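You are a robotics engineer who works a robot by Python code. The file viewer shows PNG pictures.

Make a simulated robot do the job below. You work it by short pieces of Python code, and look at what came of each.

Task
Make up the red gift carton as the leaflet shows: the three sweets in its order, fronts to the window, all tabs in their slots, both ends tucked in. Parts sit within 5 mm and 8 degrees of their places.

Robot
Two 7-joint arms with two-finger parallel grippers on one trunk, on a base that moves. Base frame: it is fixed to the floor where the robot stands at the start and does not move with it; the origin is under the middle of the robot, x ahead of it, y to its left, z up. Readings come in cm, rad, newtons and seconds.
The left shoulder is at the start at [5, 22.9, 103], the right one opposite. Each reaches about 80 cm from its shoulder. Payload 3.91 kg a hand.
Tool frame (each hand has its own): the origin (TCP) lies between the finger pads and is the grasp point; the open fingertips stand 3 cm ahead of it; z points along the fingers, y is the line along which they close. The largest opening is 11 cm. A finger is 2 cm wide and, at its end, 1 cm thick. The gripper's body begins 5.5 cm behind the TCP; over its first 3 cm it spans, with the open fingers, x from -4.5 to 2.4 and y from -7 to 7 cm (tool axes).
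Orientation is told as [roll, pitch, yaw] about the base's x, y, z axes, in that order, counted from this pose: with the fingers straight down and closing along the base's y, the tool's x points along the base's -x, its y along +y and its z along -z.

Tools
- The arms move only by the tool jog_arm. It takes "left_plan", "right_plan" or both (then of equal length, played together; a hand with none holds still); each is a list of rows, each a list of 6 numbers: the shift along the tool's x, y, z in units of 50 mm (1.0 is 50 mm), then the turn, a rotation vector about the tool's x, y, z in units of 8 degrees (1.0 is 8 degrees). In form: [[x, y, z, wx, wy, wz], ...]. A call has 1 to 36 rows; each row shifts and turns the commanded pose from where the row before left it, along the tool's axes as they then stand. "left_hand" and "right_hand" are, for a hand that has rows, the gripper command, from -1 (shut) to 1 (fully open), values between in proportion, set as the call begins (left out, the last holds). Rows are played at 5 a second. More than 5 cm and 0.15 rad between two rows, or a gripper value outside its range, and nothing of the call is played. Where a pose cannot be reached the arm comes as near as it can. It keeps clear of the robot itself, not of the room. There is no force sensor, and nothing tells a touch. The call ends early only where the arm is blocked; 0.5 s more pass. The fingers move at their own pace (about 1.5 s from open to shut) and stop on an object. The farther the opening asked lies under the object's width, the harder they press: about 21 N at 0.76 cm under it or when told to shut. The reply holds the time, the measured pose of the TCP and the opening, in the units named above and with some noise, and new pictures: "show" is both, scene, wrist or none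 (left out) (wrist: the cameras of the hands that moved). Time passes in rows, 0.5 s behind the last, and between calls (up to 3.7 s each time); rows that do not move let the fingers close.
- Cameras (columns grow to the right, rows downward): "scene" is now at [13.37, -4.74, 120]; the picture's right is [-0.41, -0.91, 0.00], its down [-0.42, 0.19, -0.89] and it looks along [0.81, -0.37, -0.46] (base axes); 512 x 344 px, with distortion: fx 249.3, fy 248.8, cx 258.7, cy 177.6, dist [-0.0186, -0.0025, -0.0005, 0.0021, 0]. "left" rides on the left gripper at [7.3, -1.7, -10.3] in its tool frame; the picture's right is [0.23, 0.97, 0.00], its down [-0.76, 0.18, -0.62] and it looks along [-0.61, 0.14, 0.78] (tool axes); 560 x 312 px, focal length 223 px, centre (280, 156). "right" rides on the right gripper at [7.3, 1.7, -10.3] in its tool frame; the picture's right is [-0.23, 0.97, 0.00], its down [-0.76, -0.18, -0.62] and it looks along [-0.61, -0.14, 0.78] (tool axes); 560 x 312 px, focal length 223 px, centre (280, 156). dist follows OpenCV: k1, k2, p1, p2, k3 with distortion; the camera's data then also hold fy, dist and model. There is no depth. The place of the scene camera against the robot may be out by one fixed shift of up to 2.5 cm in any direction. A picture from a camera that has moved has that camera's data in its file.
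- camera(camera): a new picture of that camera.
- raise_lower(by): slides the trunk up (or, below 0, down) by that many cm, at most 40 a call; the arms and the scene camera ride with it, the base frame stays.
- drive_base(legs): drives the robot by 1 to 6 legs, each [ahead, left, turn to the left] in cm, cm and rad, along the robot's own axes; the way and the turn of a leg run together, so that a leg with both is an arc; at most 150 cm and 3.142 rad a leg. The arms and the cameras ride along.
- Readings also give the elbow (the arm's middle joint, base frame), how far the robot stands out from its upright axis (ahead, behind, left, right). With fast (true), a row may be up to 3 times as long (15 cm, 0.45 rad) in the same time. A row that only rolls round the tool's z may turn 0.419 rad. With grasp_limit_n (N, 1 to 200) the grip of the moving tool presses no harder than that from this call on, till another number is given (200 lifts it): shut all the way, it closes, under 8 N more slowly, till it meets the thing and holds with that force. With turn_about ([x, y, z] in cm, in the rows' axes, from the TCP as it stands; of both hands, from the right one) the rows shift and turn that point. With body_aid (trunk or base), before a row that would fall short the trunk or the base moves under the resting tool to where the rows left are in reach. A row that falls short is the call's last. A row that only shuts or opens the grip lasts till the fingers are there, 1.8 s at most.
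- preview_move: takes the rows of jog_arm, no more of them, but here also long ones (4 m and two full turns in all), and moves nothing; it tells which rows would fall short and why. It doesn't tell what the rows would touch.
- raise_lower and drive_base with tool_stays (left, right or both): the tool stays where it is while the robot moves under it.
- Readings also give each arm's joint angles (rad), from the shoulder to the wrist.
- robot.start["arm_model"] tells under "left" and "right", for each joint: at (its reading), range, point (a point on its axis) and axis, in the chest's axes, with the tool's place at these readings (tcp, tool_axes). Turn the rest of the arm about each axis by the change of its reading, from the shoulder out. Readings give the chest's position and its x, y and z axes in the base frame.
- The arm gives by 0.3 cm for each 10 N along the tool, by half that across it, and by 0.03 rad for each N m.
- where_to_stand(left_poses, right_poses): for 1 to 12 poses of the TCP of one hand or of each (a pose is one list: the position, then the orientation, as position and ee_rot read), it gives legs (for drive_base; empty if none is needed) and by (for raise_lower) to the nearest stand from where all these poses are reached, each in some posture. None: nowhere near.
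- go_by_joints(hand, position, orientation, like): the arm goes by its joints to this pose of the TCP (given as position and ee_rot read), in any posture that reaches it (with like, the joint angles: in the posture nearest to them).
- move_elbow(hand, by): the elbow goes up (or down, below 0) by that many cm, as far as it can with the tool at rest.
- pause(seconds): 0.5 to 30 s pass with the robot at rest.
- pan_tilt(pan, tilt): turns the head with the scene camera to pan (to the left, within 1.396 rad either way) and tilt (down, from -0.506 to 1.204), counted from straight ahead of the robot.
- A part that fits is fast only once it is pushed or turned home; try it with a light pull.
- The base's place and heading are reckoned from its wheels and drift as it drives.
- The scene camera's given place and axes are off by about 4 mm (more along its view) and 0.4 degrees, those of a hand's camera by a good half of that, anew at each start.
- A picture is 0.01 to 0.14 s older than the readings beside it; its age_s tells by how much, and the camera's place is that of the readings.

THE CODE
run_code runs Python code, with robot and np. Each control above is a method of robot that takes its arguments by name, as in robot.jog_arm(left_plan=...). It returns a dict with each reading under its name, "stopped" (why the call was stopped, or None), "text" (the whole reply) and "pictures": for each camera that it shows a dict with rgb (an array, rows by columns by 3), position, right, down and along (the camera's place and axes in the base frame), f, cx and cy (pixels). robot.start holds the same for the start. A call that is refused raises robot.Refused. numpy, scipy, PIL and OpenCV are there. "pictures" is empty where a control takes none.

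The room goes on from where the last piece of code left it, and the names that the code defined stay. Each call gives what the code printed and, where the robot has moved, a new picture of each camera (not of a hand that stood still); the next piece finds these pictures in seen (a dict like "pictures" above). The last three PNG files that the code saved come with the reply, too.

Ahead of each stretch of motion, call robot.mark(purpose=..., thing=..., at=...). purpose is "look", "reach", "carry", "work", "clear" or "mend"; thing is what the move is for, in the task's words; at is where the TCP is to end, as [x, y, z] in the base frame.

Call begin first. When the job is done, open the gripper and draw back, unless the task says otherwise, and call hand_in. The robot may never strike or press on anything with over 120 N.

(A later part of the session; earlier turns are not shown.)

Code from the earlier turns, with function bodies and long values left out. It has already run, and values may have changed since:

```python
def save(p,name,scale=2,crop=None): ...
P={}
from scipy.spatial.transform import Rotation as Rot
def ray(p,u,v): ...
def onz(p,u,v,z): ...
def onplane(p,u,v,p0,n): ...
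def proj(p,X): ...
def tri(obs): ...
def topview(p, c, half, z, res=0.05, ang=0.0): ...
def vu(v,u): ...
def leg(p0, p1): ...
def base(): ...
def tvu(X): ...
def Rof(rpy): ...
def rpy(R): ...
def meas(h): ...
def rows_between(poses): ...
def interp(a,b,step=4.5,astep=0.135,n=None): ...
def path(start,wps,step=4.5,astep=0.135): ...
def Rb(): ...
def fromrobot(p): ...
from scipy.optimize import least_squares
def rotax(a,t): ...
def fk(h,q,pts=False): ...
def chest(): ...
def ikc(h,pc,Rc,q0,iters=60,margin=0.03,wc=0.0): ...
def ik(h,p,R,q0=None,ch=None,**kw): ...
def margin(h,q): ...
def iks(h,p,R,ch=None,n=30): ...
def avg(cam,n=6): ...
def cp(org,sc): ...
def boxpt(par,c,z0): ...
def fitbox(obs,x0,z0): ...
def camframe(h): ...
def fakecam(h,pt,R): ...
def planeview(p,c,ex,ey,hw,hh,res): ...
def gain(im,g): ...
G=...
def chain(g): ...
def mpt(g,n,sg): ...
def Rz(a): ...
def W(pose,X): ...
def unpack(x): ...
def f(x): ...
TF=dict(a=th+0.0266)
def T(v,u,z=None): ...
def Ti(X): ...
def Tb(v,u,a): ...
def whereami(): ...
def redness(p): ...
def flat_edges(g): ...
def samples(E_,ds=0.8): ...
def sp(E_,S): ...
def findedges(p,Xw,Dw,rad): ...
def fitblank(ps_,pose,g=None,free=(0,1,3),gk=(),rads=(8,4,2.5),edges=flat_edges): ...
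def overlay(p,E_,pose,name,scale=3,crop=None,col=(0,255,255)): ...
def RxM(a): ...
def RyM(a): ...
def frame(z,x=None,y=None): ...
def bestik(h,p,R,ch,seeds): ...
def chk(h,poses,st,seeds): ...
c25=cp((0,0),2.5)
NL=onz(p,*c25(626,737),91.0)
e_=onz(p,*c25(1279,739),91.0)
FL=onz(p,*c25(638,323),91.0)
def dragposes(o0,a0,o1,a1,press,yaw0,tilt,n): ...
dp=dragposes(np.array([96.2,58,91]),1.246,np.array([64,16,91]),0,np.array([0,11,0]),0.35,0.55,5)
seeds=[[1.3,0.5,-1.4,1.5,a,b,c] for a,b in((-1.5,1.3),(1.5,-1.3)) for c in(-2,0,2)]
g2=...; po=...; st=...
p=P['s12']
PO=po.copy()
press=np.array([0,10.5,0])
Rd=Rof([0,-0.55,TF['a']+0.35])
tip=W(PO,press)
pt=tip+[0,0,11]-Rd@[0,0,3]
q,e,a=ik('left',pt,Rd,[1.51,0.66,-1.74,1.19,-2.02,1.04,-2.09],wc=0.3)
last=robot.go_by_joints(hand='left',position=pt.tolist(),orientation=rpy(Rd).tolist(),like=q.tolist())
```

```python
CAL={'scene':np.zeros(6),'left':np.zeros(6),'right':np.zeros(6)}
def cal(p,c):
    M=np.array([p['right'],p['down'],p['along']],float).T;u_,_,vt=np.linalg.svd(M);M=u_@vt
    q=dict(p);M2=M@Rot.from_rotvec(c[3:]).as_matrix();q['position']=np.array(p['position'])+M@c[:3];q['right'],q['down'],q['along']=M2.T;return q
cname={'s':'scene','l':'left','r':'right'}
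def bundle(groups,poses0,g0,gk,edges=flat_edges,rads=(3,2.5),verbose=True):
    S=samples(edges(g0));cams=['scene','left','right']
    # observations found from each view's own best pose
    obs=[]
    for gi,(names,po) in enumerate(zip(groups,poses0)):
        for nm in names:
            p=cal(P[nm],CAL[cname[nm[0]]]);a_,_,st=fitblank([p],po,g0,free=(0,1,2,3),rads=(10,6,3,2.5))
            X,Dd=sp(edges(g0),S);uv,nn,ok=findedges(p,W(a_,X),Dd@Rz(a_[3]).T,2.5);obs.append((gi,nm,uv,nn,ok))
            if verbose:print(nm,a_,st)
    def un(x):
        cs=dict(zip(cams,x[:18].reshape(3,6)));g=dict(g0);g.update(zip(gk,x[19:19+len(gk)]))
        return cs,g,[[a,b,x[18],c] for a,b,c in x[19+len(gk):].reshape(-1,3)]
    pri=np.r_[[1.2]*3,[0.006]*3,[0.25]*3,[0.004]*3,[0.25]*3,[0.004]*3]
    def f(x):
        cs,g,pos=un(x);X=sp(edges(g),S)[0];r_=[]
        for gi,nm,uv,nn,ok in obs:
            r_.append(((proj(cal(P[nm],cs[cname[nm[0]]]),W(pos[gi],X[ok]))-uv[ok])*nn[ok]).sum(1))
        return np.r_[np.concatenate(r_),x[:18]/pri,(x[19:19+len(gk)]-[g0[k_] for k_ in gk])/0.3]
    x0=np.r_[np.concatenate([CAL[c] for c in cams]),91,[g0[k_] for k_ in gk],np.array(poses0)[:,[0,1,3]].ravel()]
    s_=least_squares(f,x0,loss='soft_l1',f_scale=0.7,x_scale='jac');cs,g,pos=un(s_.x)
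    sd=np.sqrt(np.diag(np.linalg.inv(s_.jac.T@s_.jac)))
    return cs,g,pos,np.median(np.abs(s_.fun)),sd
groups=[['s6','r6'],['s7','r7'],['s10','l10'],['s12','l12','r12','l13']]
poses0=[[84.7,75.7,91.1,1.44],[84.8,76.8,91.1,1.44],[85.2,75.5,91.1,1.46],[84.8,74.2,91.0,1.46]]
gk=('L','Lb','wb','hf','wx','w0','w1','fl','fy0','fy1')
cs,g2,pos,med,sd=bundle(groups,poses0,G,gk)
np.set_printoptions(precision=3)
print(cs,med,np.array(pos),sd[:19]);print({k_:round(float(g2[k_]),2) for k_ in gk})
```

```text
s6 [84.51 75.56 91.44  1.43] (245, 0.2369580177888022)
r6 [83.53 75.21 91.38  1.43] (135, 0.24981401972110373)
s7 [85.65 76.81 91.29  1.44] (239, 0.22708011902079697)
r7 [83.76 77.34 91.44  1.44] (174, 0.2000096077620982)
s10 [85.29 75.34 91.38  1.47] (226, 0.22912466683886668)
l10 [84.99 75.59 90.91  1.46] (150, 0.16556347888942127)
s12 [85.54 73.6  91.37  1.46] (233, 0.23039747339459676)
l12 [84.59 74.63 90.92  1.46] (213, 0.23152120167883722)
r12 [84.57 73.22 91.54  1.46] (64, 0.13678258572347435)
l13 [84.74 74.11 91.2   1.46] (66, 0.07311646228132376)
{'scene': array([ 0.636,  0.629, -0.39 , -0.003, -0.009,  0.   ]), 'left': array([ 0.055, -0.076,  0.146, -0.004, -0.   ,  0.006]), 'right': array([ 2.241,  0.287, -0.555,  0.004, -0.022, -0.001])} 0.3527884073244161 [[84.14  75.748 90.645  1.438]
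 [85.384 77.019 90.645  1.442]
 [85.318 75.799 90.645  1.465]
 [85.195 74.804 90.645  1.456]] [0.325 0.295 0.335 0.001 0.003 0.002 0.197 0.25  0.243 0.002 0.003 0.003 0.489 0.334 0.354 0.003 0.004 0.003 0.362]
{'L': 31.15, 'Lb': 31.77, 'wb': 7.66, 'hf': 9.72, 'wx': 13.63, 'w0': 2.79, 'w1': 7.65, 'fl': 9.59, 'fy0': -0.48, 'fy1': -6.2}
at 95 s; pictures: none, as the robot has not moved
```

```python
CMD={'left':(pt.copy(),Rd.copy()),'right':meas('right')}
def go(left=None,right=None,lg=None,rg=None,step=4.5,astep=0.135,preview=True,quiet=False,**kw):
    global last
    pl={}
    for h,w in(('left',left),('right',right)):
        if w is not None: pl[h]=path(CMD[h],w,step,astep)
    n=max(len(v) for v in pl.values())
    for h in pl: pl[h]+= [pl[h][-1]]*(n-len(pl[h]))
    rows={h:rows_between(v) for h,v in pl.items()}
    if preview:
        for i0 in [0]:
            pv=robot.preview_move(**{h+'_plan':r_[:36] for h,r_ in rows.items()})['text']
            if not pv.startswith('every'): print('NOT RUN:',pv);return False
    for i in range(0,n-1,36):
        a={h+'_plan':r_[i:i+36] for h,r_ in rows.items()}
        if i==0:
            if lg is not None:a['left_hand']=lg
            if rg is not None:a['right_hand']=rg
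        last=robot.jog_arm(**a,**kw)
        if last['stopped'] or 'short' in last['text'] or 'commanded pose is now' in last['text']:
            print('STOP',last['text'])
            for h in pl:CMD[h]=meas(h)
            return False
    for h in pl:
        CMD[h]=pl[h][-1]
        if not quiet: report(h)
    return True
def err(h):
    p,R=meas(h);return p-CMD[h][0],Rot.from_matrix(R@CMD[h][1].T).as_rotvec()
def report(h):
    e,a=err(h);print(h,'at',meas(h)[0],'err',e,a,'grip',last[h+'_grip_width'],'q',np.round(last[h+'_joint angles'],2))
PO=np.array([84.8,74.3,91.1,1.457]);tip=W(PO,press)
print(W(PO,press)-tip, [Rz(PO[3]).T@(tip+Rd@[1,yy,0]-PO[:3]) for yy in(-6,6)])
pt=tip+[0,0,1.5]-Rd@[0,0,3]
robot.mark(purpose='reach',thing='red gift carton',at=(pt-[0,0,1]).tolist())
if go(left=[(pt+[0,0,2],Rd),(pt,Rd,2)]):
    e0=err('left')[0][2]
    for i in range(6):
        go(left=[(CMD['left'][0]-[0,0,0.3],Rd)],preview=False)
        if err('left')[0][2]-e0>0.1:break
P['l14']=avg('left',3)
```

```text
[0. 0. 0.] [array([-5.22 ,  7.421, -0.523]), array([ 4.156, 14.911, -0.523])]
left at [73.3  74.83 95.17] err [0.26  0.171 0.012] [ 0.002 -0.005 -0.001] grip 10.99 q [ 1.56  0.63 -1.78  1.19 -2.    1.06 -2.06]
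left at [73.23 74.76 94.88] err [0.19  0.101 0.022] [ 0.001 -0.003 -0.001] grip 10.99 q [ 1.55  0.63 -1.78  1.19 -2.    1.06 -2.06]
left at [73.16 74.9  94.61] err [0.12  0.241 0.052] [ 0.001 -0.003 -0.001] grip 10.99 q [ 1.55  0.63 -1.78  1.19 -2.    1.05 -2.05]
left at [73.09 74.75 94.27] err [0.05  0.091 0.012] [ 0.001 -0.003 -0.001] grip 10.99 q [ 1.54  0.63 -1.78  1.19 -2.01  1.05 -2.04]
left at [72.97 74.77 93.85] err [-0.07   0.111 -0.108] [ 0.001 -0.003 -0.001] grip 10.99 q [ 1.54  0.63 -1.78  1.2  -2.01  1.04 -2.04]
left at [72.99 74.71 93.59] err [-0.05   0.051 -0.068] [ 0.001 -0.003 -0.001] grip 10.99 q [ 1.53  0.63 -1.78  1.19 -2.01  1.04 -2.04]
left at [73.03 74.64 93.3 ] err [-0.01  -0.019 -0.058] [ 0.001 -0.003 -0.001] grip 10.99 q [ 1.53  0.63 -1.78  1.19 -2.02  1.03 -2.03]
at 100 s; pictures: scene, left
```

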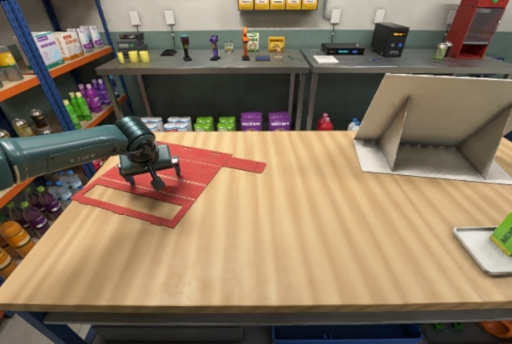

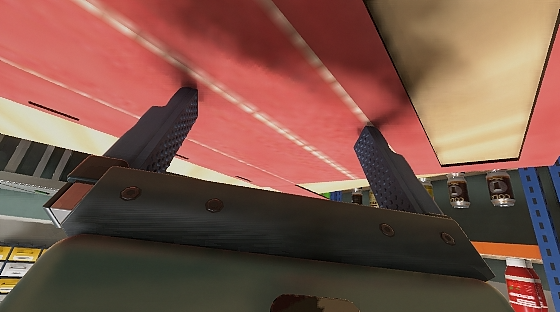

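```python
for nm in('l12','l13','l14'):
    a_,_,st=fitblank([P[nm]],[84.8,74.3,90.9,1.457],free=(0,1,2,3),rads=(14,8,4,2.5));print(nm,a_,st,P[nm]['position'])
save(P['l14'],'a.png',4,(140,40,440,200));overlay(P['l14'],flat_edges(G),a_,'b.png',2.5)
print(last['text'])
```

```text
l12 [84.59  74.628 90.923  1.457] (213, 0.22452250900494997) [ 38.25  63.43 128.8 ]
l13 [84.729 74.105 91.209  1.463] (66, 0.08739455131070696) [ 73.04  66.59 108.73]
l14 [85.192 75.656 90.158  1.458] (83, 0.23700278802627878) [64.14 67.11 98.31]
clock: 100.0
left_position: [73.03, 74.64, 93.3]
left_ee_rot: [-0.001, -0.553, 0.56]
left_grip_width: 10.99
left_joint angles: [1.527, 0.628, -1.784, 1.19, -2.018, 1.035, -2.033]
left_elbow: [36.7, 77.58, 116.4]
right_position: [55.54, 8.42, 130.97]
right_ee_rot: [-0.001, -0.001, 0.202]
right_grip_width: 10.99
right_joint angles: [-0.152, 2.353, 0.644, 1.604, -0.745, 1.85, -2.658]
right_elbow: [32.81, -8.74, 140.37]
left joints allow a turn about the tool's z of: [1.047, -5.411]
trunk travel left (down, up): [-39.8, 10.5]
robot x, y, heading: [13.65, 32.72, 0.205]
stands out: [70.8, 29.5, 46.3, 51.4]
chest position: [13.9, 32.49, 117.97]
chest axes: [[0.9792, 0.2029, 0.0], [-0.2029, 0.9792, 0.0], [0.0, 0.0, 1.0]]
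head pan, tilt: [0.002, 0.651]
at 100 s; pictures: a.png, b.png
```

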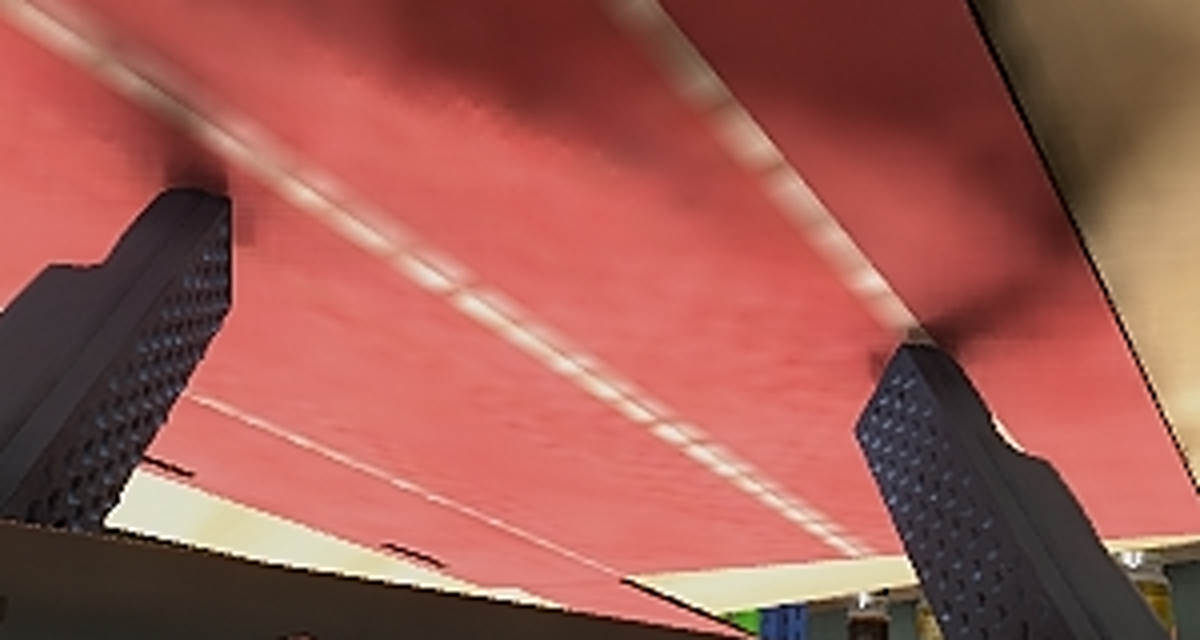

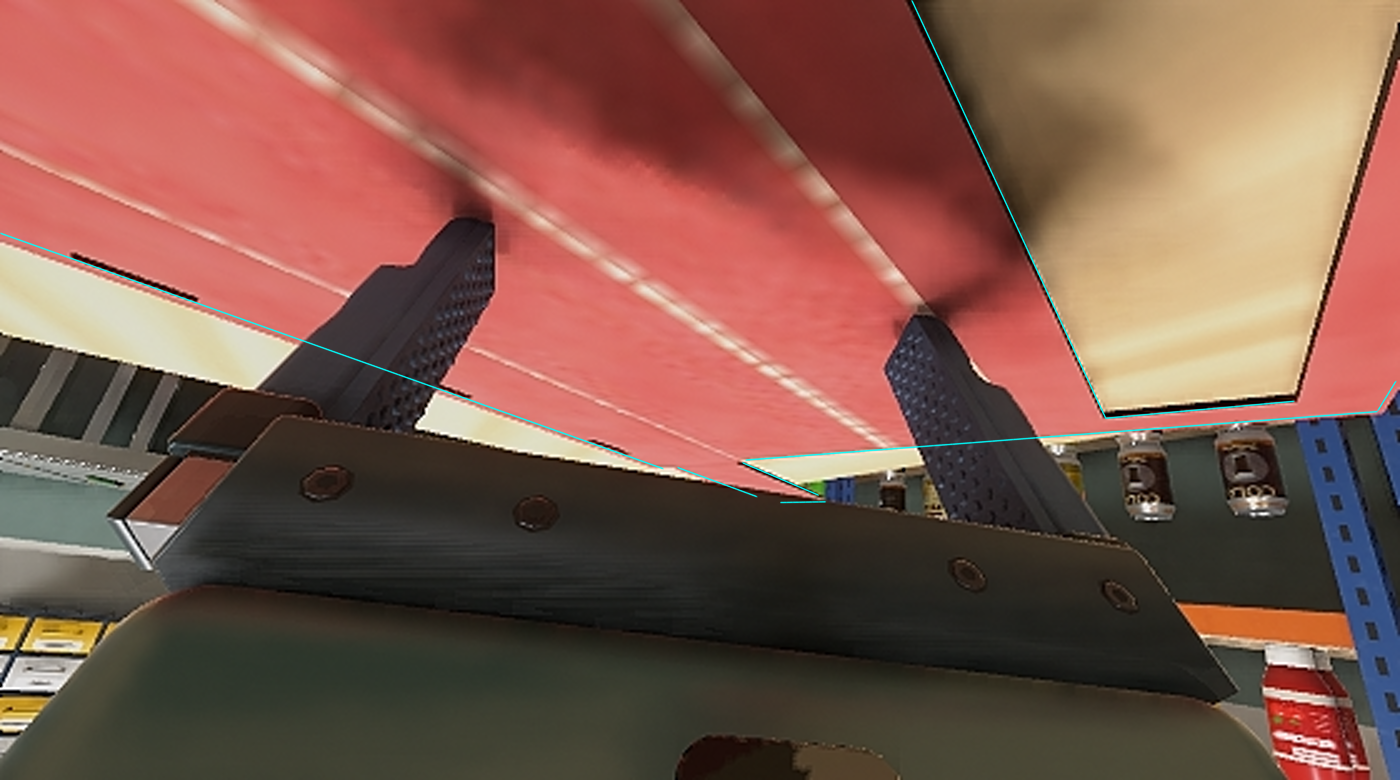

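```python
pf=fakecam('left',np.zeros(3),np.eye(3))
for uv,yy in(((920,316),5.5),((885,370),5.5),((494,224),-5.5),((494,286),-5.5),((945,520),5.5),((415,432),-5.5)):print(onplane(pf,*c25(*uv),[0,yy,0],[0,1,0]))
robot.mark(purpose='work',thing='red gift carton',at=(CMD['left'][0]-[0,0,0.4]).tolist())
go(left=[(CMD['left'][0]-[0,0,0.4],Rd)],preview=False)
P['l15']=avg('left',3);save(P['l15'],'a.png',4,(140,40,440,200))
```

```text
[1.02  5.5   2.238]
[-0.967  5.5    2.485]
[ 0.773 -5.5    2.781]
[-0.957 -5.5    2.788]
[-1.103  5.5   -2.745]
[-1.335 -5.5   -2.444]
left at [73.02 74.63 93.28] err [-0.02  -0.029  0.322] [ 0.002 -0.006 -0.002] grip 10.99 q [ 1.52  0.63 -1.78  1.19 -2.02  1.03 -2.03]
at 100 s; pictures: scene, a.png
```

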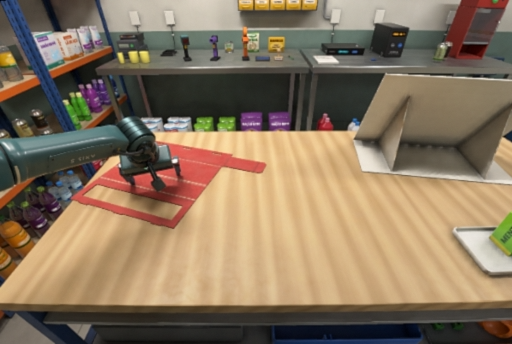

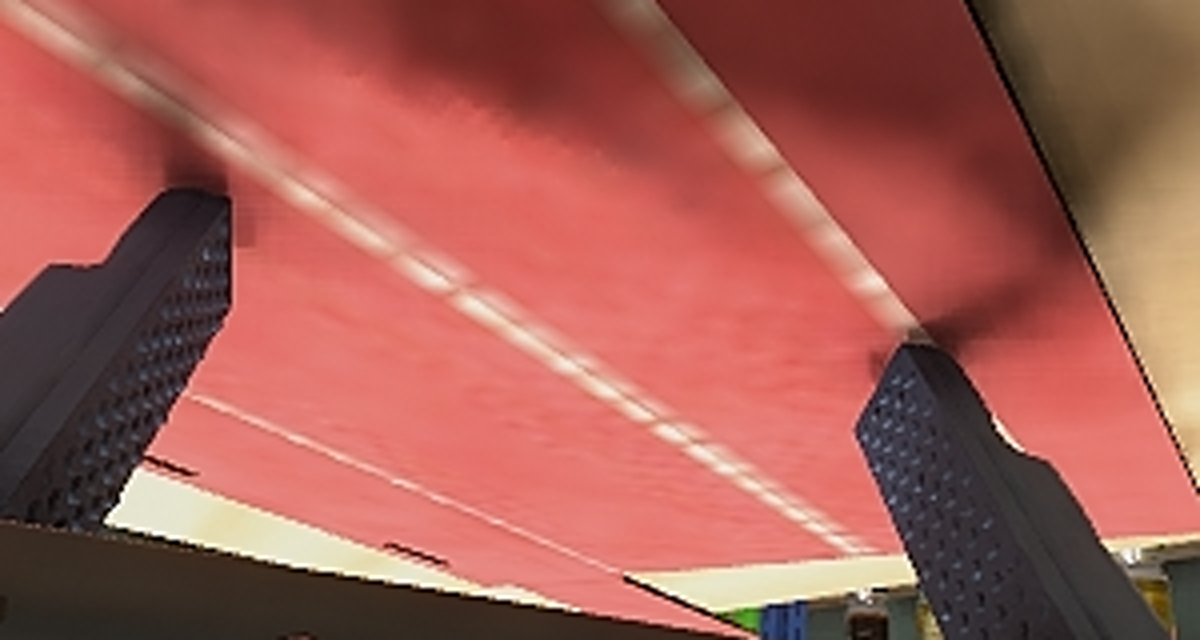

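```python
ZC=90.25
sc=1.018
G0=dict(G)
for k_ in('L','Lb','wb','hb','wt','hf','wx','w0','w1','fl','tl','fy0','fy1','sy','sx'):G[k_]=G0[k_]*sc
def bundle(groups,poses0,g0,gk,z0=ZC,edges=flat_edges,verbose=True):
    S=samples(edges(g0));cams=['scene','left','right'];obs=[]
    for gi,(names,po) in enumerate(zip(groups,poses0)):
        for nm in names:
            p=cal(P[nm],CAL[cname[nm[0]]]);a_,_,st=fitblank([p],po,g0,free=(0,1,2,3),rads=(12,6,3,2.5))
            X,Dd=sp(edges(g0),S);uv,nn,ok=findedges(p,W(a_,X),Dd@Rz(a_[3]).T,2.5);obs.append((gi,nm,uv,nn,ok))
            if verbose:print(nm,a_,st)
    def un(x):
        cs=dict(zip(cams,x[:18].reshape(3,6)));g=dict(g0);g.update(zip(gk,x[18:18+len(gk)]))
        return cs,g,[[a,b,z0,c] for a,b,c in x[18+len(gk):].reshape(-1,3)]
    pri=np.r_[[1.0]*3,[0.004]*3,[0.1]*3,[0.002]*3,[0.1]*3,[0.002]*3]
    def f(x):
        cs,g,pos=un(x);X=sp(edges(g),S)[0];r_=[]
        for gi,nm,uv,nn,ok in obs:
            r_.append(((proj(cal(P[nm],cs[cname[nm[0]]]),W(pos[gi],X[ok]))-uv[ok])*nn[ok]).sum(1))
        r_=np.concatenate(r_);r_=np.sign(r_)*np.sqrt(2*0.49*(np.sqrt(1+r_**2/0.49)-1))
        return np.r_[r_,x[:18]/pri,(x[18:18+len(gk)]-[g0[k_] for k_ in gk])/0.15]
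    x0=np.r_[np.concatenate([CAL[c] for c in cams]),[g0[k_] for k_ in gk],np.array(poses0)[:,[0,1,3]].ravel()]
    s_=least_squares(f,x0,x_scale='jac');cs,g,pos=un(s_.x)
    return cs,g,pos,np.median(np.abs(s_.fun)),np.sqrt(np.diag(np.linalg.inv(s_.jac.T@s_.jac)))
groups=[['s10','l10'],['s12','l12','r12','l14']]
poses0=[[85.2,75.5,ZC,1.46],[85.3,75.2,ZC,1.457]]
cs,g2,pos,med,sd=bundle(groups,poses0,G,gk)
print(cs,med,np.array(pos));print({k_:round(float(g2[k_]),2) for k_ in gk})
print(fitblank([cal(P['l13'],cs['left'])],pos[1],g2,free=(0,1,2,3),rads=(12,6,3))[::2])
overlay(cal(P['l13'],cs['left']),flat_edges(g2),pos[1],'a.png',2.5)
```

```text
s10 [86.101 74.804 90.627  1.466] (230, 0.23063925061562718)
l10 [85.27  75.246 90.234  1.46 ] (152, 0.1666085203507328)
s12 [86.54  74.249 90.669  1.461] (238, 0.23289128647188545)
l12 [85.43  74.828 90.238  1.457] (215, 0.23539872856889316)
r12 [85.234 74.397 90.635  1.463] (67, 0.1559406797632957)
l14 [85.574 75.816 90.021  1.458] (82, 0.252127493455428)
{'scene': array([ 0.991,  1.179, -0.347,  0.003, -0.012, -0.002]), 'left': array([-0.036, -0.041, -0.065, -0.001,  0.   ,  0.   ]), 'right': array([-0.006, -0.002,  0.031,  0.   , -0.001, -0.   ])} 0.3012105123632517 [[85.279 75.806 90.25   1.469]
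 [85.394 74.745 90.25   1.46 ]]
{'L': 31.5, 'Lb': 32.31, 'wb': 7.72, 'hf': 9.71, 'wx': 13.73, 'w0': 2.74, 'w1': 7.59, 'fl': 9.63, 'fy0': -0.38, 'fy1': -6.21}
(array([85.802, 75.087, 90.076,  1.463]), (73, 0.1017148082128634))
at 100 s; pictures: a.png
```

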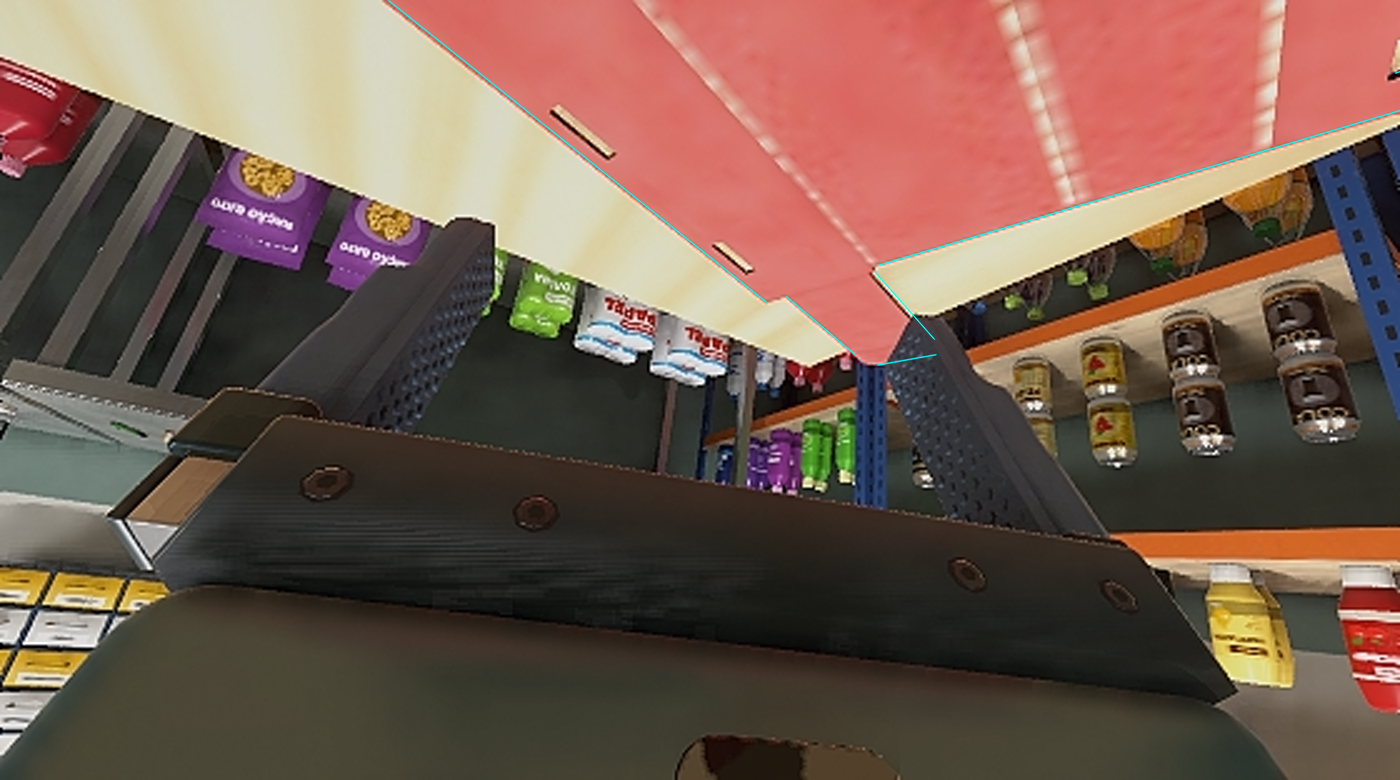

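```python
CAL.update(cs);G.update({k_:float(g2[k_]) for k_ in gk});G['L']=31.4;G['Lb']=32.2
def C_(nm): return cal(P[nm],CAL[cname[nm[0]]])
p=C_('s12');ea=onz(p,*c25(0,758),90.05);eb=onz(p,*c25(1279,752),90.05);el=onz(p,*c25(0,715),90.05);print(Ti(ea),Ti(eb),Ti(el))
pr=C_('r12');print([Ti(onz(pr,*uv,90.05)) for uv in((37,81),(300,1.5))])
TF['a']=np.arctan2(*(ea-eb)[1::-1])-np.pi/2;uu=Ti(ea)[1];TF['o']=ea[:2]-Rz(TF['a'])[:2,:2]@[51,uu];print(TF,whereami())
PO=np.array([85.5,75.0,ZC,1.459])
def carry(h,po0,po1,n):
    # poses of the hand that take the blank from po0 to po1, the hand's point going straight
    p,R=CMD[h];loc=Rz(po0[3]).T@(p-po0[:3]);p1=W(po1,loc)
    return [(p+(p1-p)*t,Rz((po1[3]-po0[3])*t)@R) for t in np.linspace(0,1,n+1)[1:]]
GOAL=np.array([*T(51-2.4+G['L']/2,16,ZC),TF['a']])
wps=carry('left',PO,GOAL,15)
print(robot.preview_move(left_plan=rows_between([CMD['left']]+wps))['text'])
robot.mark(purpose='carry',thing='red gift carton',at=wps[-1][0].tolist())
c0=CMD['left'];go(left=wps[:5],step=2.0)
def expected(po,c0,c1):
    a=Rot.from_matrix(c1[1]@c0[1].T).as_rotvec()[2];return np.array([*(c1[0]+Rz(a)@(po[:3]-c0[0]))[:2],po[2],po[3]+a])
PE=expected(PO,c0,CMD['left']);P['s16']=avg('scene',3);P['l16']=avg('left',2);overlay(C_('s16'),flat_edges(G),PE,'a.png',2.5)
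```

```text
[49.75  76.162 90.05 ] [ 50.826 -11.83   90.05 ] [52.874 78.798 90.05 ]
[array([ 50.673, -57.557,  90.05 ]), array([50.039,  4.229, 90.05 ])]
{'a': np.float64(0.2224167621905031), 'o': array([ 3.287, -2.345])} [17.844 31.926 -0.017]
every row is in reach
left at [68.12 62.98 93.45] err [0.072 0.173 0.492] [ 0.003 -0.008  0.011] grip 10.99 q [ 1.54  0.7  -1.8   1.61 -2.11  1.   -2.06]
at 103 s; pictures: scene, left, a.png
```

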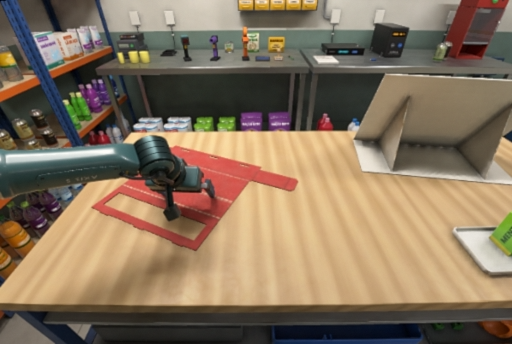

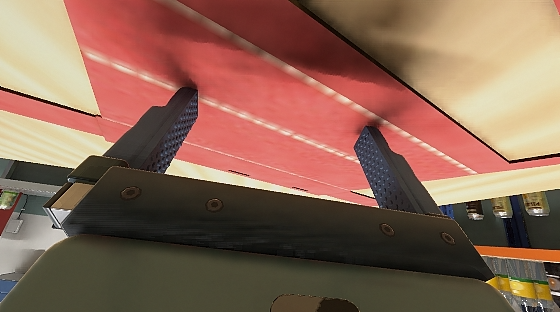

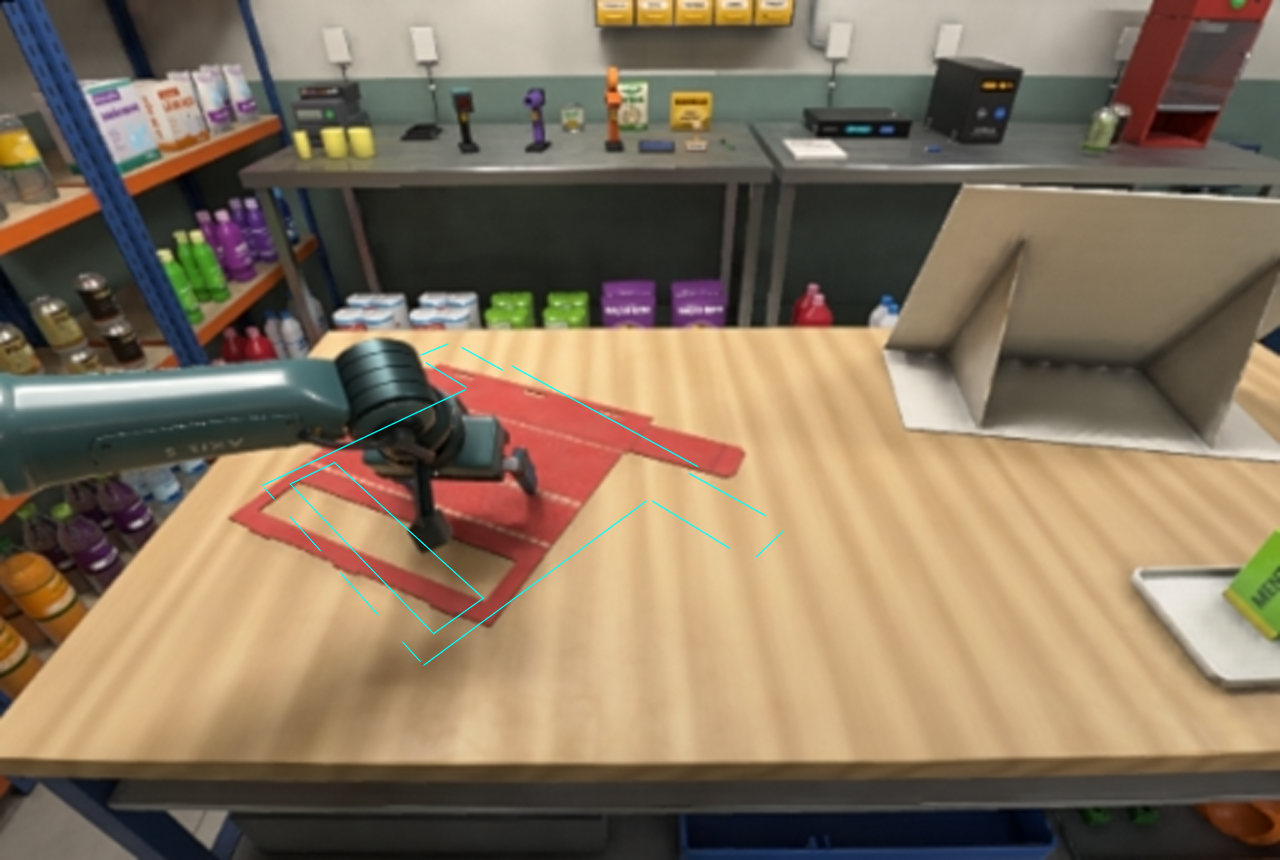

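```python
p=C_('s16');a_=onz(p,*c25(230,519),ZC);b_=onz(p,*c25(490,627),ZC);ang=np.arctan2(*(a_-b_)[1::-1])
po=np.array([*((a_+b_)/2-Rz(ang)@[0,25.3,0]),ang]);po,_,st=fitblank([p],po);print(po,st,Ti(po[:3]),po[3]-TF['a'])
print(fitblank([C_('l16')],po,rads=(14,8,4,2.5))[::2])
def tips(c): return [c[0]+c[1]@[0.9,yy,3] for yy in(-6,6)]
print([Rz(PO[3]).T@(t-PO[:3]) for t in tips(c0)],[Rz(po[3]).T@(t-po[:3]) for t in tips(CMD['left'])])
PO1=po.copy()
from scipy.optimize import minimize
def simdrag(po,c_list,ratio,N=17,Wt=0.6):
    po=np.array(po,float);ys=[0,G['hb'],G['hb']+G['wt'],G['hb']+G['wt']+G['hf']]
    for ca,cb in zip(c_list[:-1],c_list[1:]):
        ta,tb=tips(ca),tips(cb);pts=[];ld=[]
        for t in ta:
            l=Rz(po[3]).T@(t-po[:3]);e=[-7.7]+ys;i=int(np.clip(np.searchsorted(e,l[1])-1,0,3));fy=np.clip((l[1]-e[i])/(e[i+1]-e[i]),0,1);fx=np.clip(l[0]/31.4+0.5,0,1)
            for X_,wx in((-15.7,1-fx),(15.7,fx)):
                for Y_,wy in((e[i],1-fy),(e[i+1],fy)):pts.append([X_,Y_,0]);ld.append(N/2*wx*wy)
        for X_ in(-16,16):
            for Y_ in(-6,4,16):pts.append([X_,Y_,0]);ld.append(Wt/6)
        Pw=W(po,pts)[:,:2];ld=np.array(ld);c=np.mean(ta,0)[:2]
        def vel(x,Q):return x[:2]+x[2]/10*np.c_[-(Q-c)[:,1],(Q-c)[:,0]]
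        A2=np.array(ta)[:,:2];dv=(np.array(tb)-np.array(ta))[:,:2]
        f=lambda x:ratio*(ld*np.sqrt((vel(x,Pw)**2).sum(1)+1e-5)).sum()+N/2*np.sqrt(((vel(x,A2)-dv)**2).sum(1)+1e-5).sum()
        x=minimize(f,np.r_[dv.mean(0),0]).x
        po[:2]=c+x[:2]+Rz(x[2]/10)[:2,:2]@(po[:2]-c);po[3]+=x[2]/10
    return po
cl=path(c0,wps[:5],0.7)
for ratio in(0.3,0.5,0.7,0.8,0.9):print(ratio,simdrag(PO,cl,ratio))
```

```text
[82.002 63.928 90.25   1.368] (192, 0.19733782068153632) [91.395 47.278 90.25 ] 1.1458595517260484
(array([81.985, 65.002, 90.25 ,  1.358]), (112, 0.31140389228866816))
[array([-5.926,  7.983, -0.32 ]), array([ 3.465, 15.453, -0.32 ])] [array([-9.265, 10.631, -0.32 ]), array([ 2.005, 14.752, -0.32 ])]
0.3 [79.635 58.197 90.25   1.052]
0.5 [79.726 58.331 90.25   1.062]
0.7 [81.265 60.719 90.25   1.232]
0.8 [81.795 62.443 90.25   1.312]
0.9 [82.509 65.535 90.25   1.394]
at 103 s; pictures: none, as the robot has not moved
```

```python
d=T(81,30,0)-T(*Ti(PO1[:3])[:2],0);print(d)
p_,R_=CMD['left'];c0=CMD['left']
robot.mark(purpose='carry',thing='red gift carton',at=(p_+d).tolist())
go(left=[(p_+d*0.1+[0,0,0.15],R_,1.0),(p_+d+[0,0,0.15],R_,2.2)])
PE=expected(PO1,c0,CMD['left']);P['s17']=avg('scene',3)
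po,_,st=fitblank([C_('s17')],PE,rads=(14,8,4,2.5));print(PE,po,st,Ti(po[:3]),po[3]-TF['a']);overlay(C_('s17'),flat_edges(G),po,'a.png',2.5)
```

```text
[ -6.328 -19.145   0.   ]
left at [61.87 43.74 93.35] err [0.15  0.078 0.242] [ 0.001 -0.005  0.005] grip 10.98 q [ 1.54  0.32 -1.79  1.8  -2.23  1.32 -1.56]
[75.675 44.783 90.25   1.368] [77.213 48.19  90.25   1.414] (150, 0.1907735565378258) [83.252 32.984 90.25 ] 1.1914896892580833
at 106 s; pictures: scene, left, a.png
```

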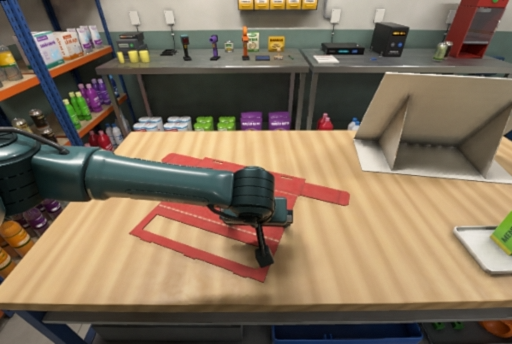

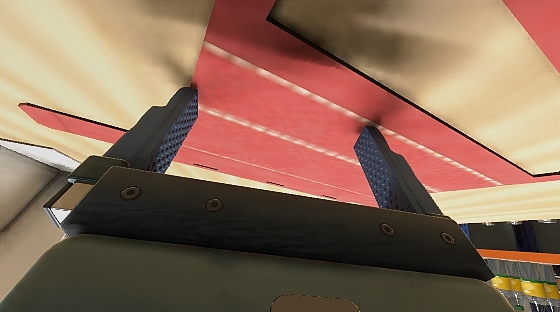

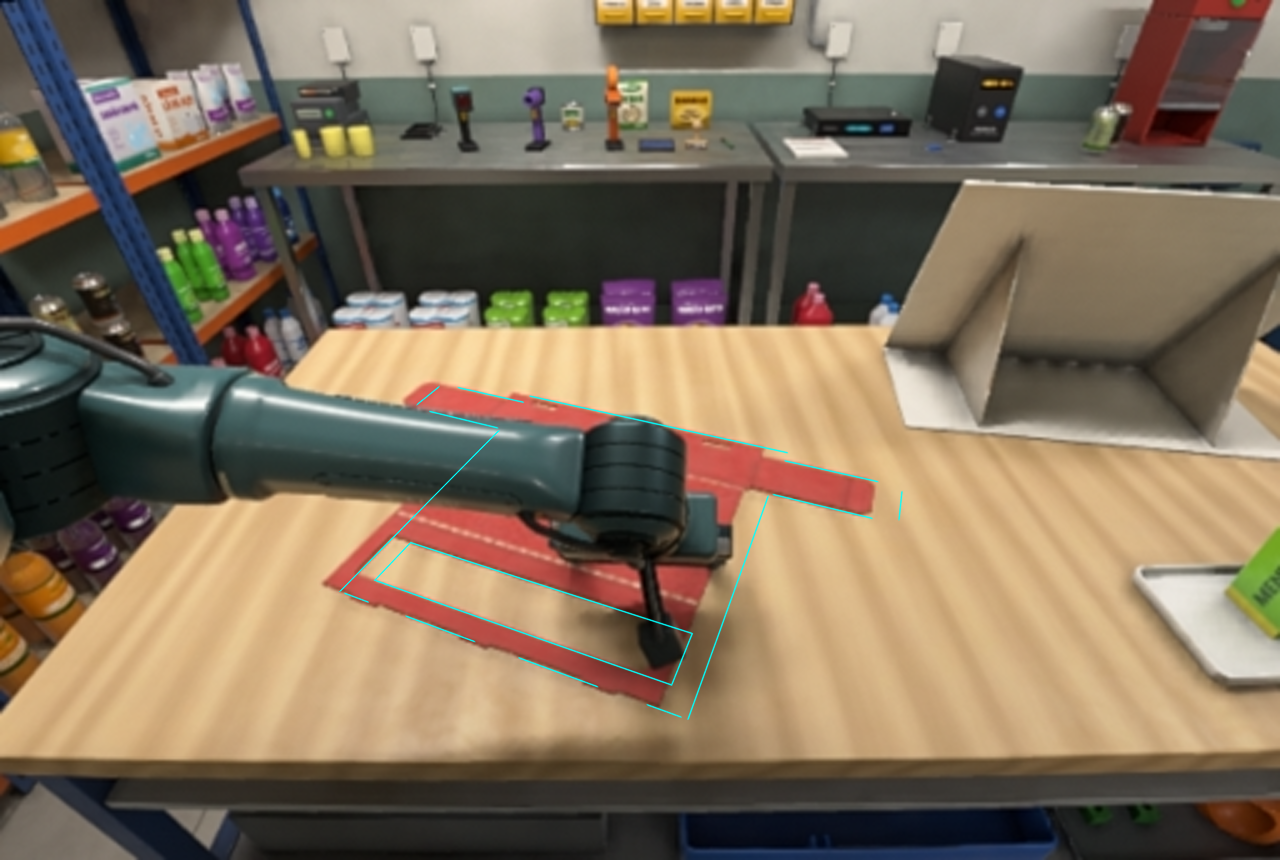

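```python
p_,R_=CMD['left'];park=fromrobot([40,33,106])
robot.mark(purpose='clear',thing='red gift carton',at=park.tolist())
go(left=[(p_+[0,0,3],R_),(park,Rb()@Rof([0,-0.7,-0.1]))])
P['s18']=avg('scene',4);P['r18']=avg('right',3)
po,_,st=fitblank([C_('s18')],[77.7,50.6,ZC,1.414],rads=(12,8,4,2.5));print(po,st,Ti(po[:3]),po[3]-TF['a']);PO=po.copy()
print(fitblank([C_('r18')],po,rads=(12,8,4,2.5))[::2])
overlay(C_('s18'),flat_edges(G),po,'a.png',2.5)
FY=(G['fy0']+G['fy1'])/2;GOAL=np.array([*T(51-2.4+G['L']/2,16,ZC),TF['a']])
gl=np.array([-19.5,FY,3-0.2]);Rg=Rof([0,0,PO[3]])
seedsR=[[1.5,0.5,-1.6,1.2,a,b,c] for a,b in((-1.5,1.3),(1.5,-1.3)) for c in(-2,0,2)]
poses=[(W(PO,gl)+(W(GOAL,gl)-W(PO,gl))*t,Rz((GOAL[3]-PO[3])*t)@Rg) for t in np.linspace(0,1,5)]
for zt in(118,123):
  for sd_ in(seedsR[:3],seedsR[3:]):
    print(zt)
    for o_ in chk('right',poses,(*base(),zt),sd_):print(o_)
```

```text
left at [ 46.6   73.33 106.22] err [0.505 0.158 0.22 ] [-0.003 -0.    -0.003] grip 10.99 q [ 1.79  1.63 -1.66  2.4  -1.94  1.13 -2.39]
[77.554 50.449 90.25   1.417] (259, 0.24332307680485152) [84.083 35.112 90.25 ] 1.1947468829954504
(array([77.072, 51.131, 90.25 ,  1.41 ]), (158, 0.25008585974992))
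118
(0.55, [1.5, 0.23, -1.66, 0.75, -1.54, 1.45, 2.45], [36.0, -28.0, -2.0])
(0.0, [1.92, 0.36, -2.36, 1.38, -1.05, 1.03, 2.97], [33.0, -32.0, 9.0])
(-4.93, [2.05, 0.44, -2.54, 1.56, -0.8, 0.94, 2.97], [31.0, -35.0, 12.0])
(-10.64, [2.03, 0.68, -2.54, 1.7, -0.76, 0.91, 2.97], [28.0, -42.0, 9.0])
(-16.14, [1.89, 1.08, -2.54, 1.88, -0.84, 0.76, 2.97], [20.0, -50.0, 3.0])
118
(0.5, [1.44, 0.23, -1.5, 0.75, 1.46, -1.51, -0.7], [35.0, -28.0, -4.0])
(0.53, [1.46, 0.54, -1.6, 1.39, 1.5, -1.48, -0.06], [32.0, -37.0, -3.0])
(0.54, [1.47, 0.74, -1.64, 1.81, 1.47, -1.46, 0.47], [29.0, -42.0, -2.0])
(0.34, [1.45, 0.9, -1.65, 2.17, 1.41, -1.47, 0.97], [26.0, -46.0, -3.0])
(-0.03, [1.39, 1.02, -1.65, 2.48, 1.32, -1.5, 1.46], [23.0, -48.0, -3.0])
123
(0.59, [1.4, 0.19, -1.62, 0.66, -1.61, 1.39, 2.41], [35.0, -27.0, -5.0])
(0.01, [1.06, 0.46, -1.09, 1.34, -2.07, 1.67, 2.97], [30.0, -35.0, -13.0])
(-3.48, [0.48, 0.27, -0.4, 1.73, -2.66, 1.98, 2.97], [21.0, -30.0, -26.0])
(-6.64, [0.04, 0.17, -0.09, 2.12, -2.83, 1.98, 2.97], [8.0, -28.0, -30.0])
(-8.08, [-0.37, -0.0, 0.2, 2.48, -2.83, 1.98, 2.97], [-4.0, -23.0, -30.0])
123
(0.56, [1.35, 0.19, -1.46, 0.67, 1.38, -1.44, -0.74], [35.0, -27.0, -7.0])
(0.57, [1.34, 0.52, -1.55, 1.34, 1.39, -1.43, -0.08], [32.0, -37.0, -6.0])
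(0.58, [1.32, 0.72, -1.6, 1.77, 1.35, -1.42, 0.45], [29.0, -42.0, -6.0])
(0.39, [1.27, 0.88, -1.62, 2.12, 1.26, -1.44, 0.95], [25.0, -46.0, -6.0])
(0.08, [1.15, 1.01, -1.61, 2.42, 1.13, -1.48, 1.42], [22.0, -48.0, -7.0])
at 108 s; pictures: scene, left, a.png
```

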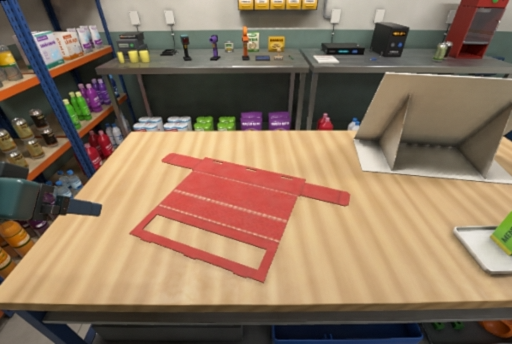

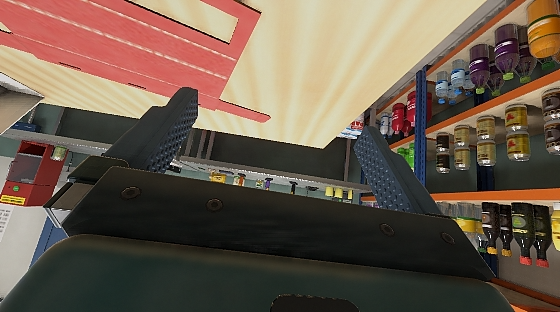

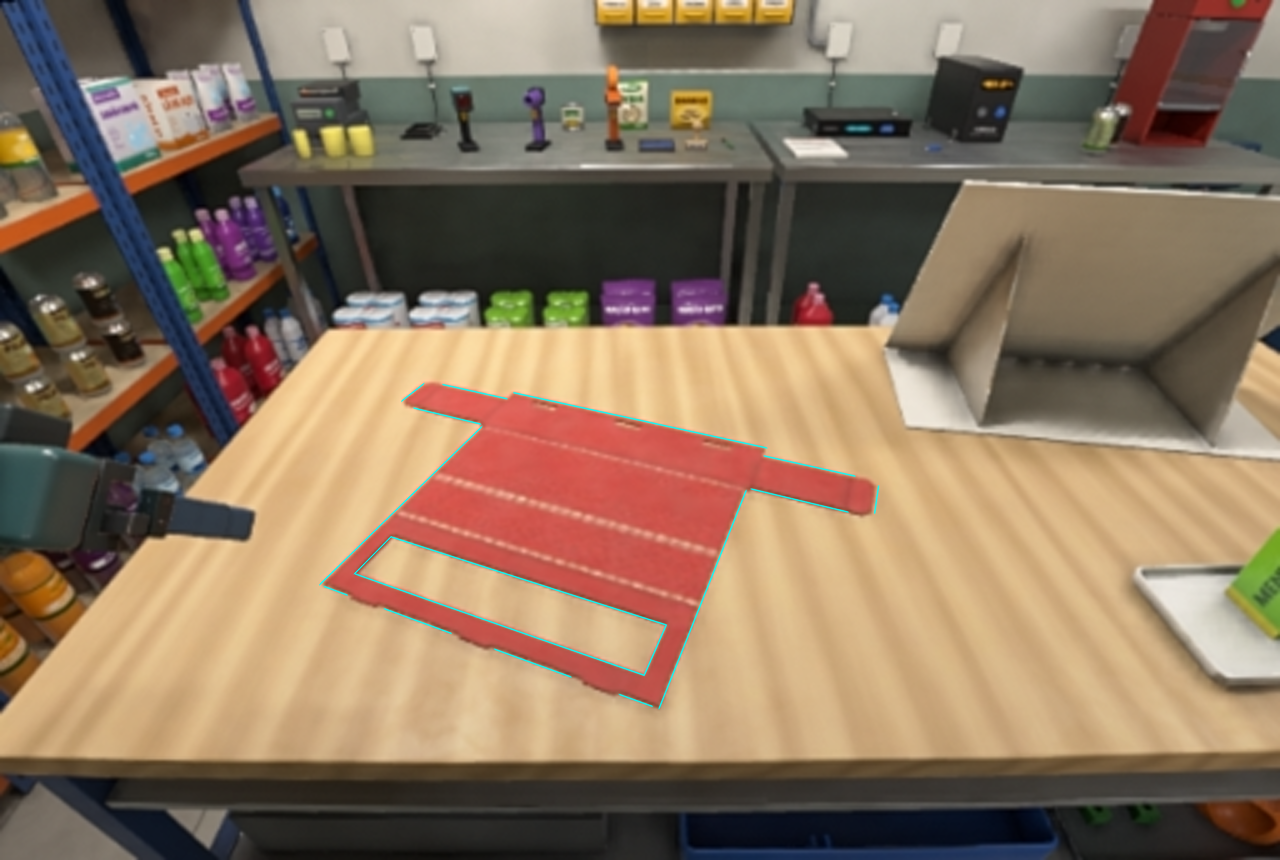

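```python
Rg=Rof([0,0,PO[3]-np.pi]);gl=np.array([-20.5,FY,3.0]);pt=W(PO,gl)+[0,0,9]
q,e,a=ik('right',pt,Rg,[1.6,0.25,-1.66,0.75,-1.54,1.45,-0.7],wc=0.3);print(q,e,a)
def jpath(h,q1,n=12):
    c,Rc=chest();q0=np.array(last[h+'_joint angles']);out=[]
    for t in np.linspace(0,1,n):
        p,R,Ps,_=fk(h,q0+(q1-q0)*t,True);out.append(np.r_[Ti(c+Rc@(p+R@[0,0,3])),Ti(c+Rc@Ps[5]),Ti(c+Rc@Ps[3])])
    return np.array(out)
print(jpath('right',q).round(0))
```

```text
[ 1.69   0.284 -1.713  0.839 -1.414  1.567 -0.666] 0.0018156987382194735 0.000118794467455897
[[ 53.  -1. 128.  53.  -1. 150.  27. -12. 140.]
 [ 53.  -9. 127.  51. -13. 149.  24. -16. 136.]
 [ 53. -16. 123.  49. -22. 144.  22. -20. 131.]
 [ 53. -20. 117.  48. -29. 136.  22. -21. 125.]
 [ 55. -20. 110.  50. -32. 128.  24. -22. 119.]
 [ 59. -18. 104.  55. -32. 120.  27. -22. 115.]
 [ 63. -13.  99.  61. -28. 115.  32. -20. 111.]
 [ 67.  -6.  95.  67. -21. 112.  37. -17. 110.]
 [ 71.   1.  94.  73. -12. 111.  43. -14. 110.]
 [ 74.   7.  94.  77.  -3. 113.  48.  -9. 113.]
 [ 77.  12.  96.  79.   6. 117.  51.  -4. 117.]
 [ 80.  15.  99.  80.  15. 121.  53.   1. 121.]]
at 108 s; pictures: none, as the robot has not moved
```

```python
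pt=W(PO,gl)+[0,0,17]
q,e,a=ik('right',pt,Rg,q,wc=0.3);print(q,e,a);print(jpath('right',q).round(0)[:,:3].tolist())
robot.mark(purpose='reach',thing='red gift carton',at=W(PO,gl).tolist())
last=robot.go_by_joints(hand='right',position=pt.tolist(),orientation=rpy(Rg).tolist(),like=q.tolist());CMD['right']=(pt,Rg);report('right');report('left')
P['r19']=avg('right',4);P['s19']=avg('scene',4)
po,_,st=fitblank([C_('r19')],PO,free=(0,1,2,3),rads=(12,8,4,2.5));print(po,st);overlay(C_('r19'),flat_edges(G),po,'a.png',2.5)
```

```text
[ 1.836  0.233 -1.754  0.734 -1.309  1.682 -0.721] 0.003662381927607452 0.00018812992608729036
[[53.0, -1.0, 128.0], [53.0, -9.0, 127.0], [52.0, -16.0, 124.0], [53.0, -20.0, 118.0], [55.0, -20.0, 111.0], [59.0, -17.0, 106.0], [64.0, -12.0, 101.0], [68.0, -5.0, 99.0], [71.0, 2.0, 98.0], [74.0, 8.0, 100.0], [77.0, 12.0, 102.0], [80.0, 15.0, 107.0]]
right at [ 77.78  29.69 110.26] err [0.107 0.004 0.01 ] [-0.002 -0.001 -0.004] grip 10.99 q [ 1.82  0.23 -1.71  0.73 -1.35  1.7  -0.72]
left at [ 46.6   73.31 106.17] err [0.505 0.138 0.17 ] [-0.002 -0.    -0.001] grip 10.99 q [ 1.93  1.63 -1.8   2.4  -1.95  1.14 -2.39]
[77.485 51.536 90.35   1.41 ] (70, 0.21569527615939071)
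at 112 s; pictures: scene, right, a.png
```

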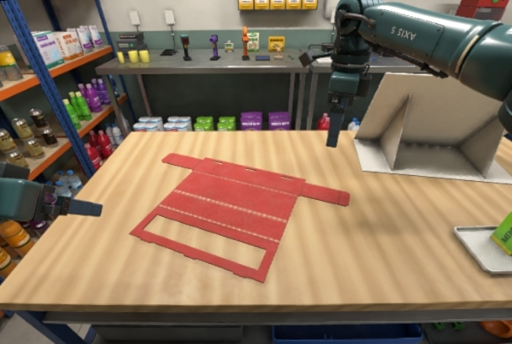

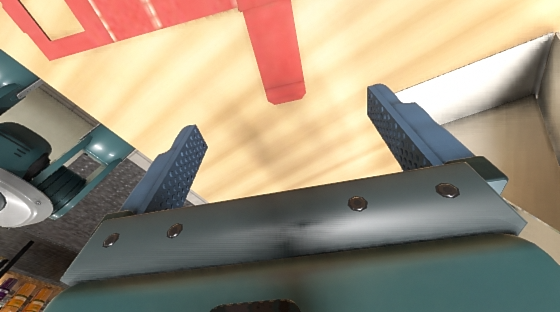

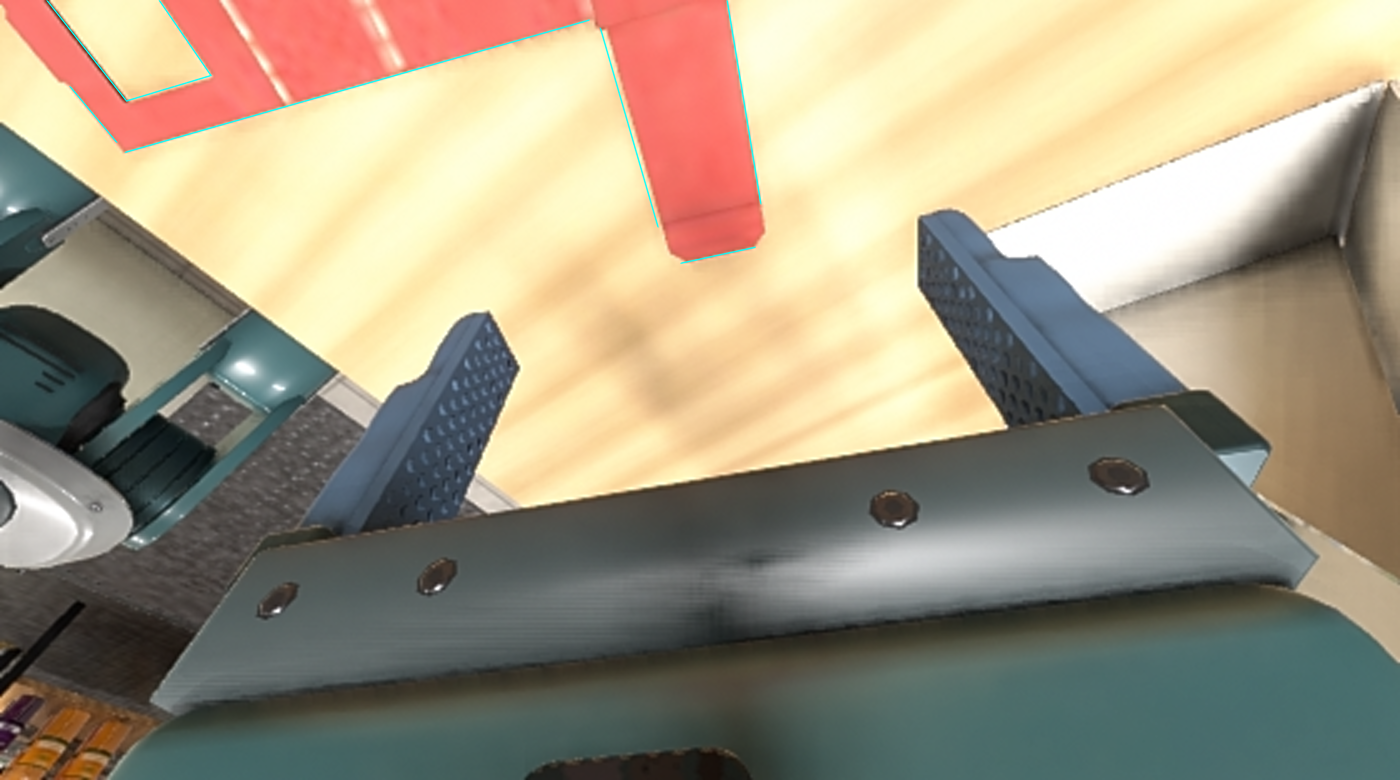

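```python
po,g3,st=fitblank([C_('r19')],[77.4,51.5,ZC,1.41],gk=('fy0','fy1','fl'),rads=(6,4,2.5));print(po,st,g3['fy0'],g3['fy1'],g3['fl'])
PO=po.copy();G.update(fy0=float(g3['fy0']),fy1=float(g3['fy1']));FY=(G['fy0']+G['fy1'])/2
Rg=Rof([0,0,PO[3]-np.pi]);gl=np.array([-20.0,FY,0]);pt=W(PO,gl);pt[2]=93.0
CMD['left']=meas('left')
def gcmd(w): return float(np.clip(w/5.5-1,-1,1))
go(right=[(pt+[0,0,2.5],Rg),(pt+[0,0,0.6],Rg,2),(pt,Rg,0.6)],rg=gcmd(7.6))
P['r20']=avg('right',3);save(P['r20'],'a.png',4,(140,20,440,200))
```

```text
[77.366 51.553 90.25   1.41 ] (70, 0.1848128656023292) -0.7326354740028587 -6.3229089239721965 9.687693688498632
right at [77.73 31.24 93.  ] err [ 0.086 -0.006  0.   ] [-0.002 -0.001  0.004] grip 7.58 q [ 1.54  0.22 -1.77  0.77 -1.44  1.41 -0.67]
at 114 s; pictures: scene, right, a.png
```

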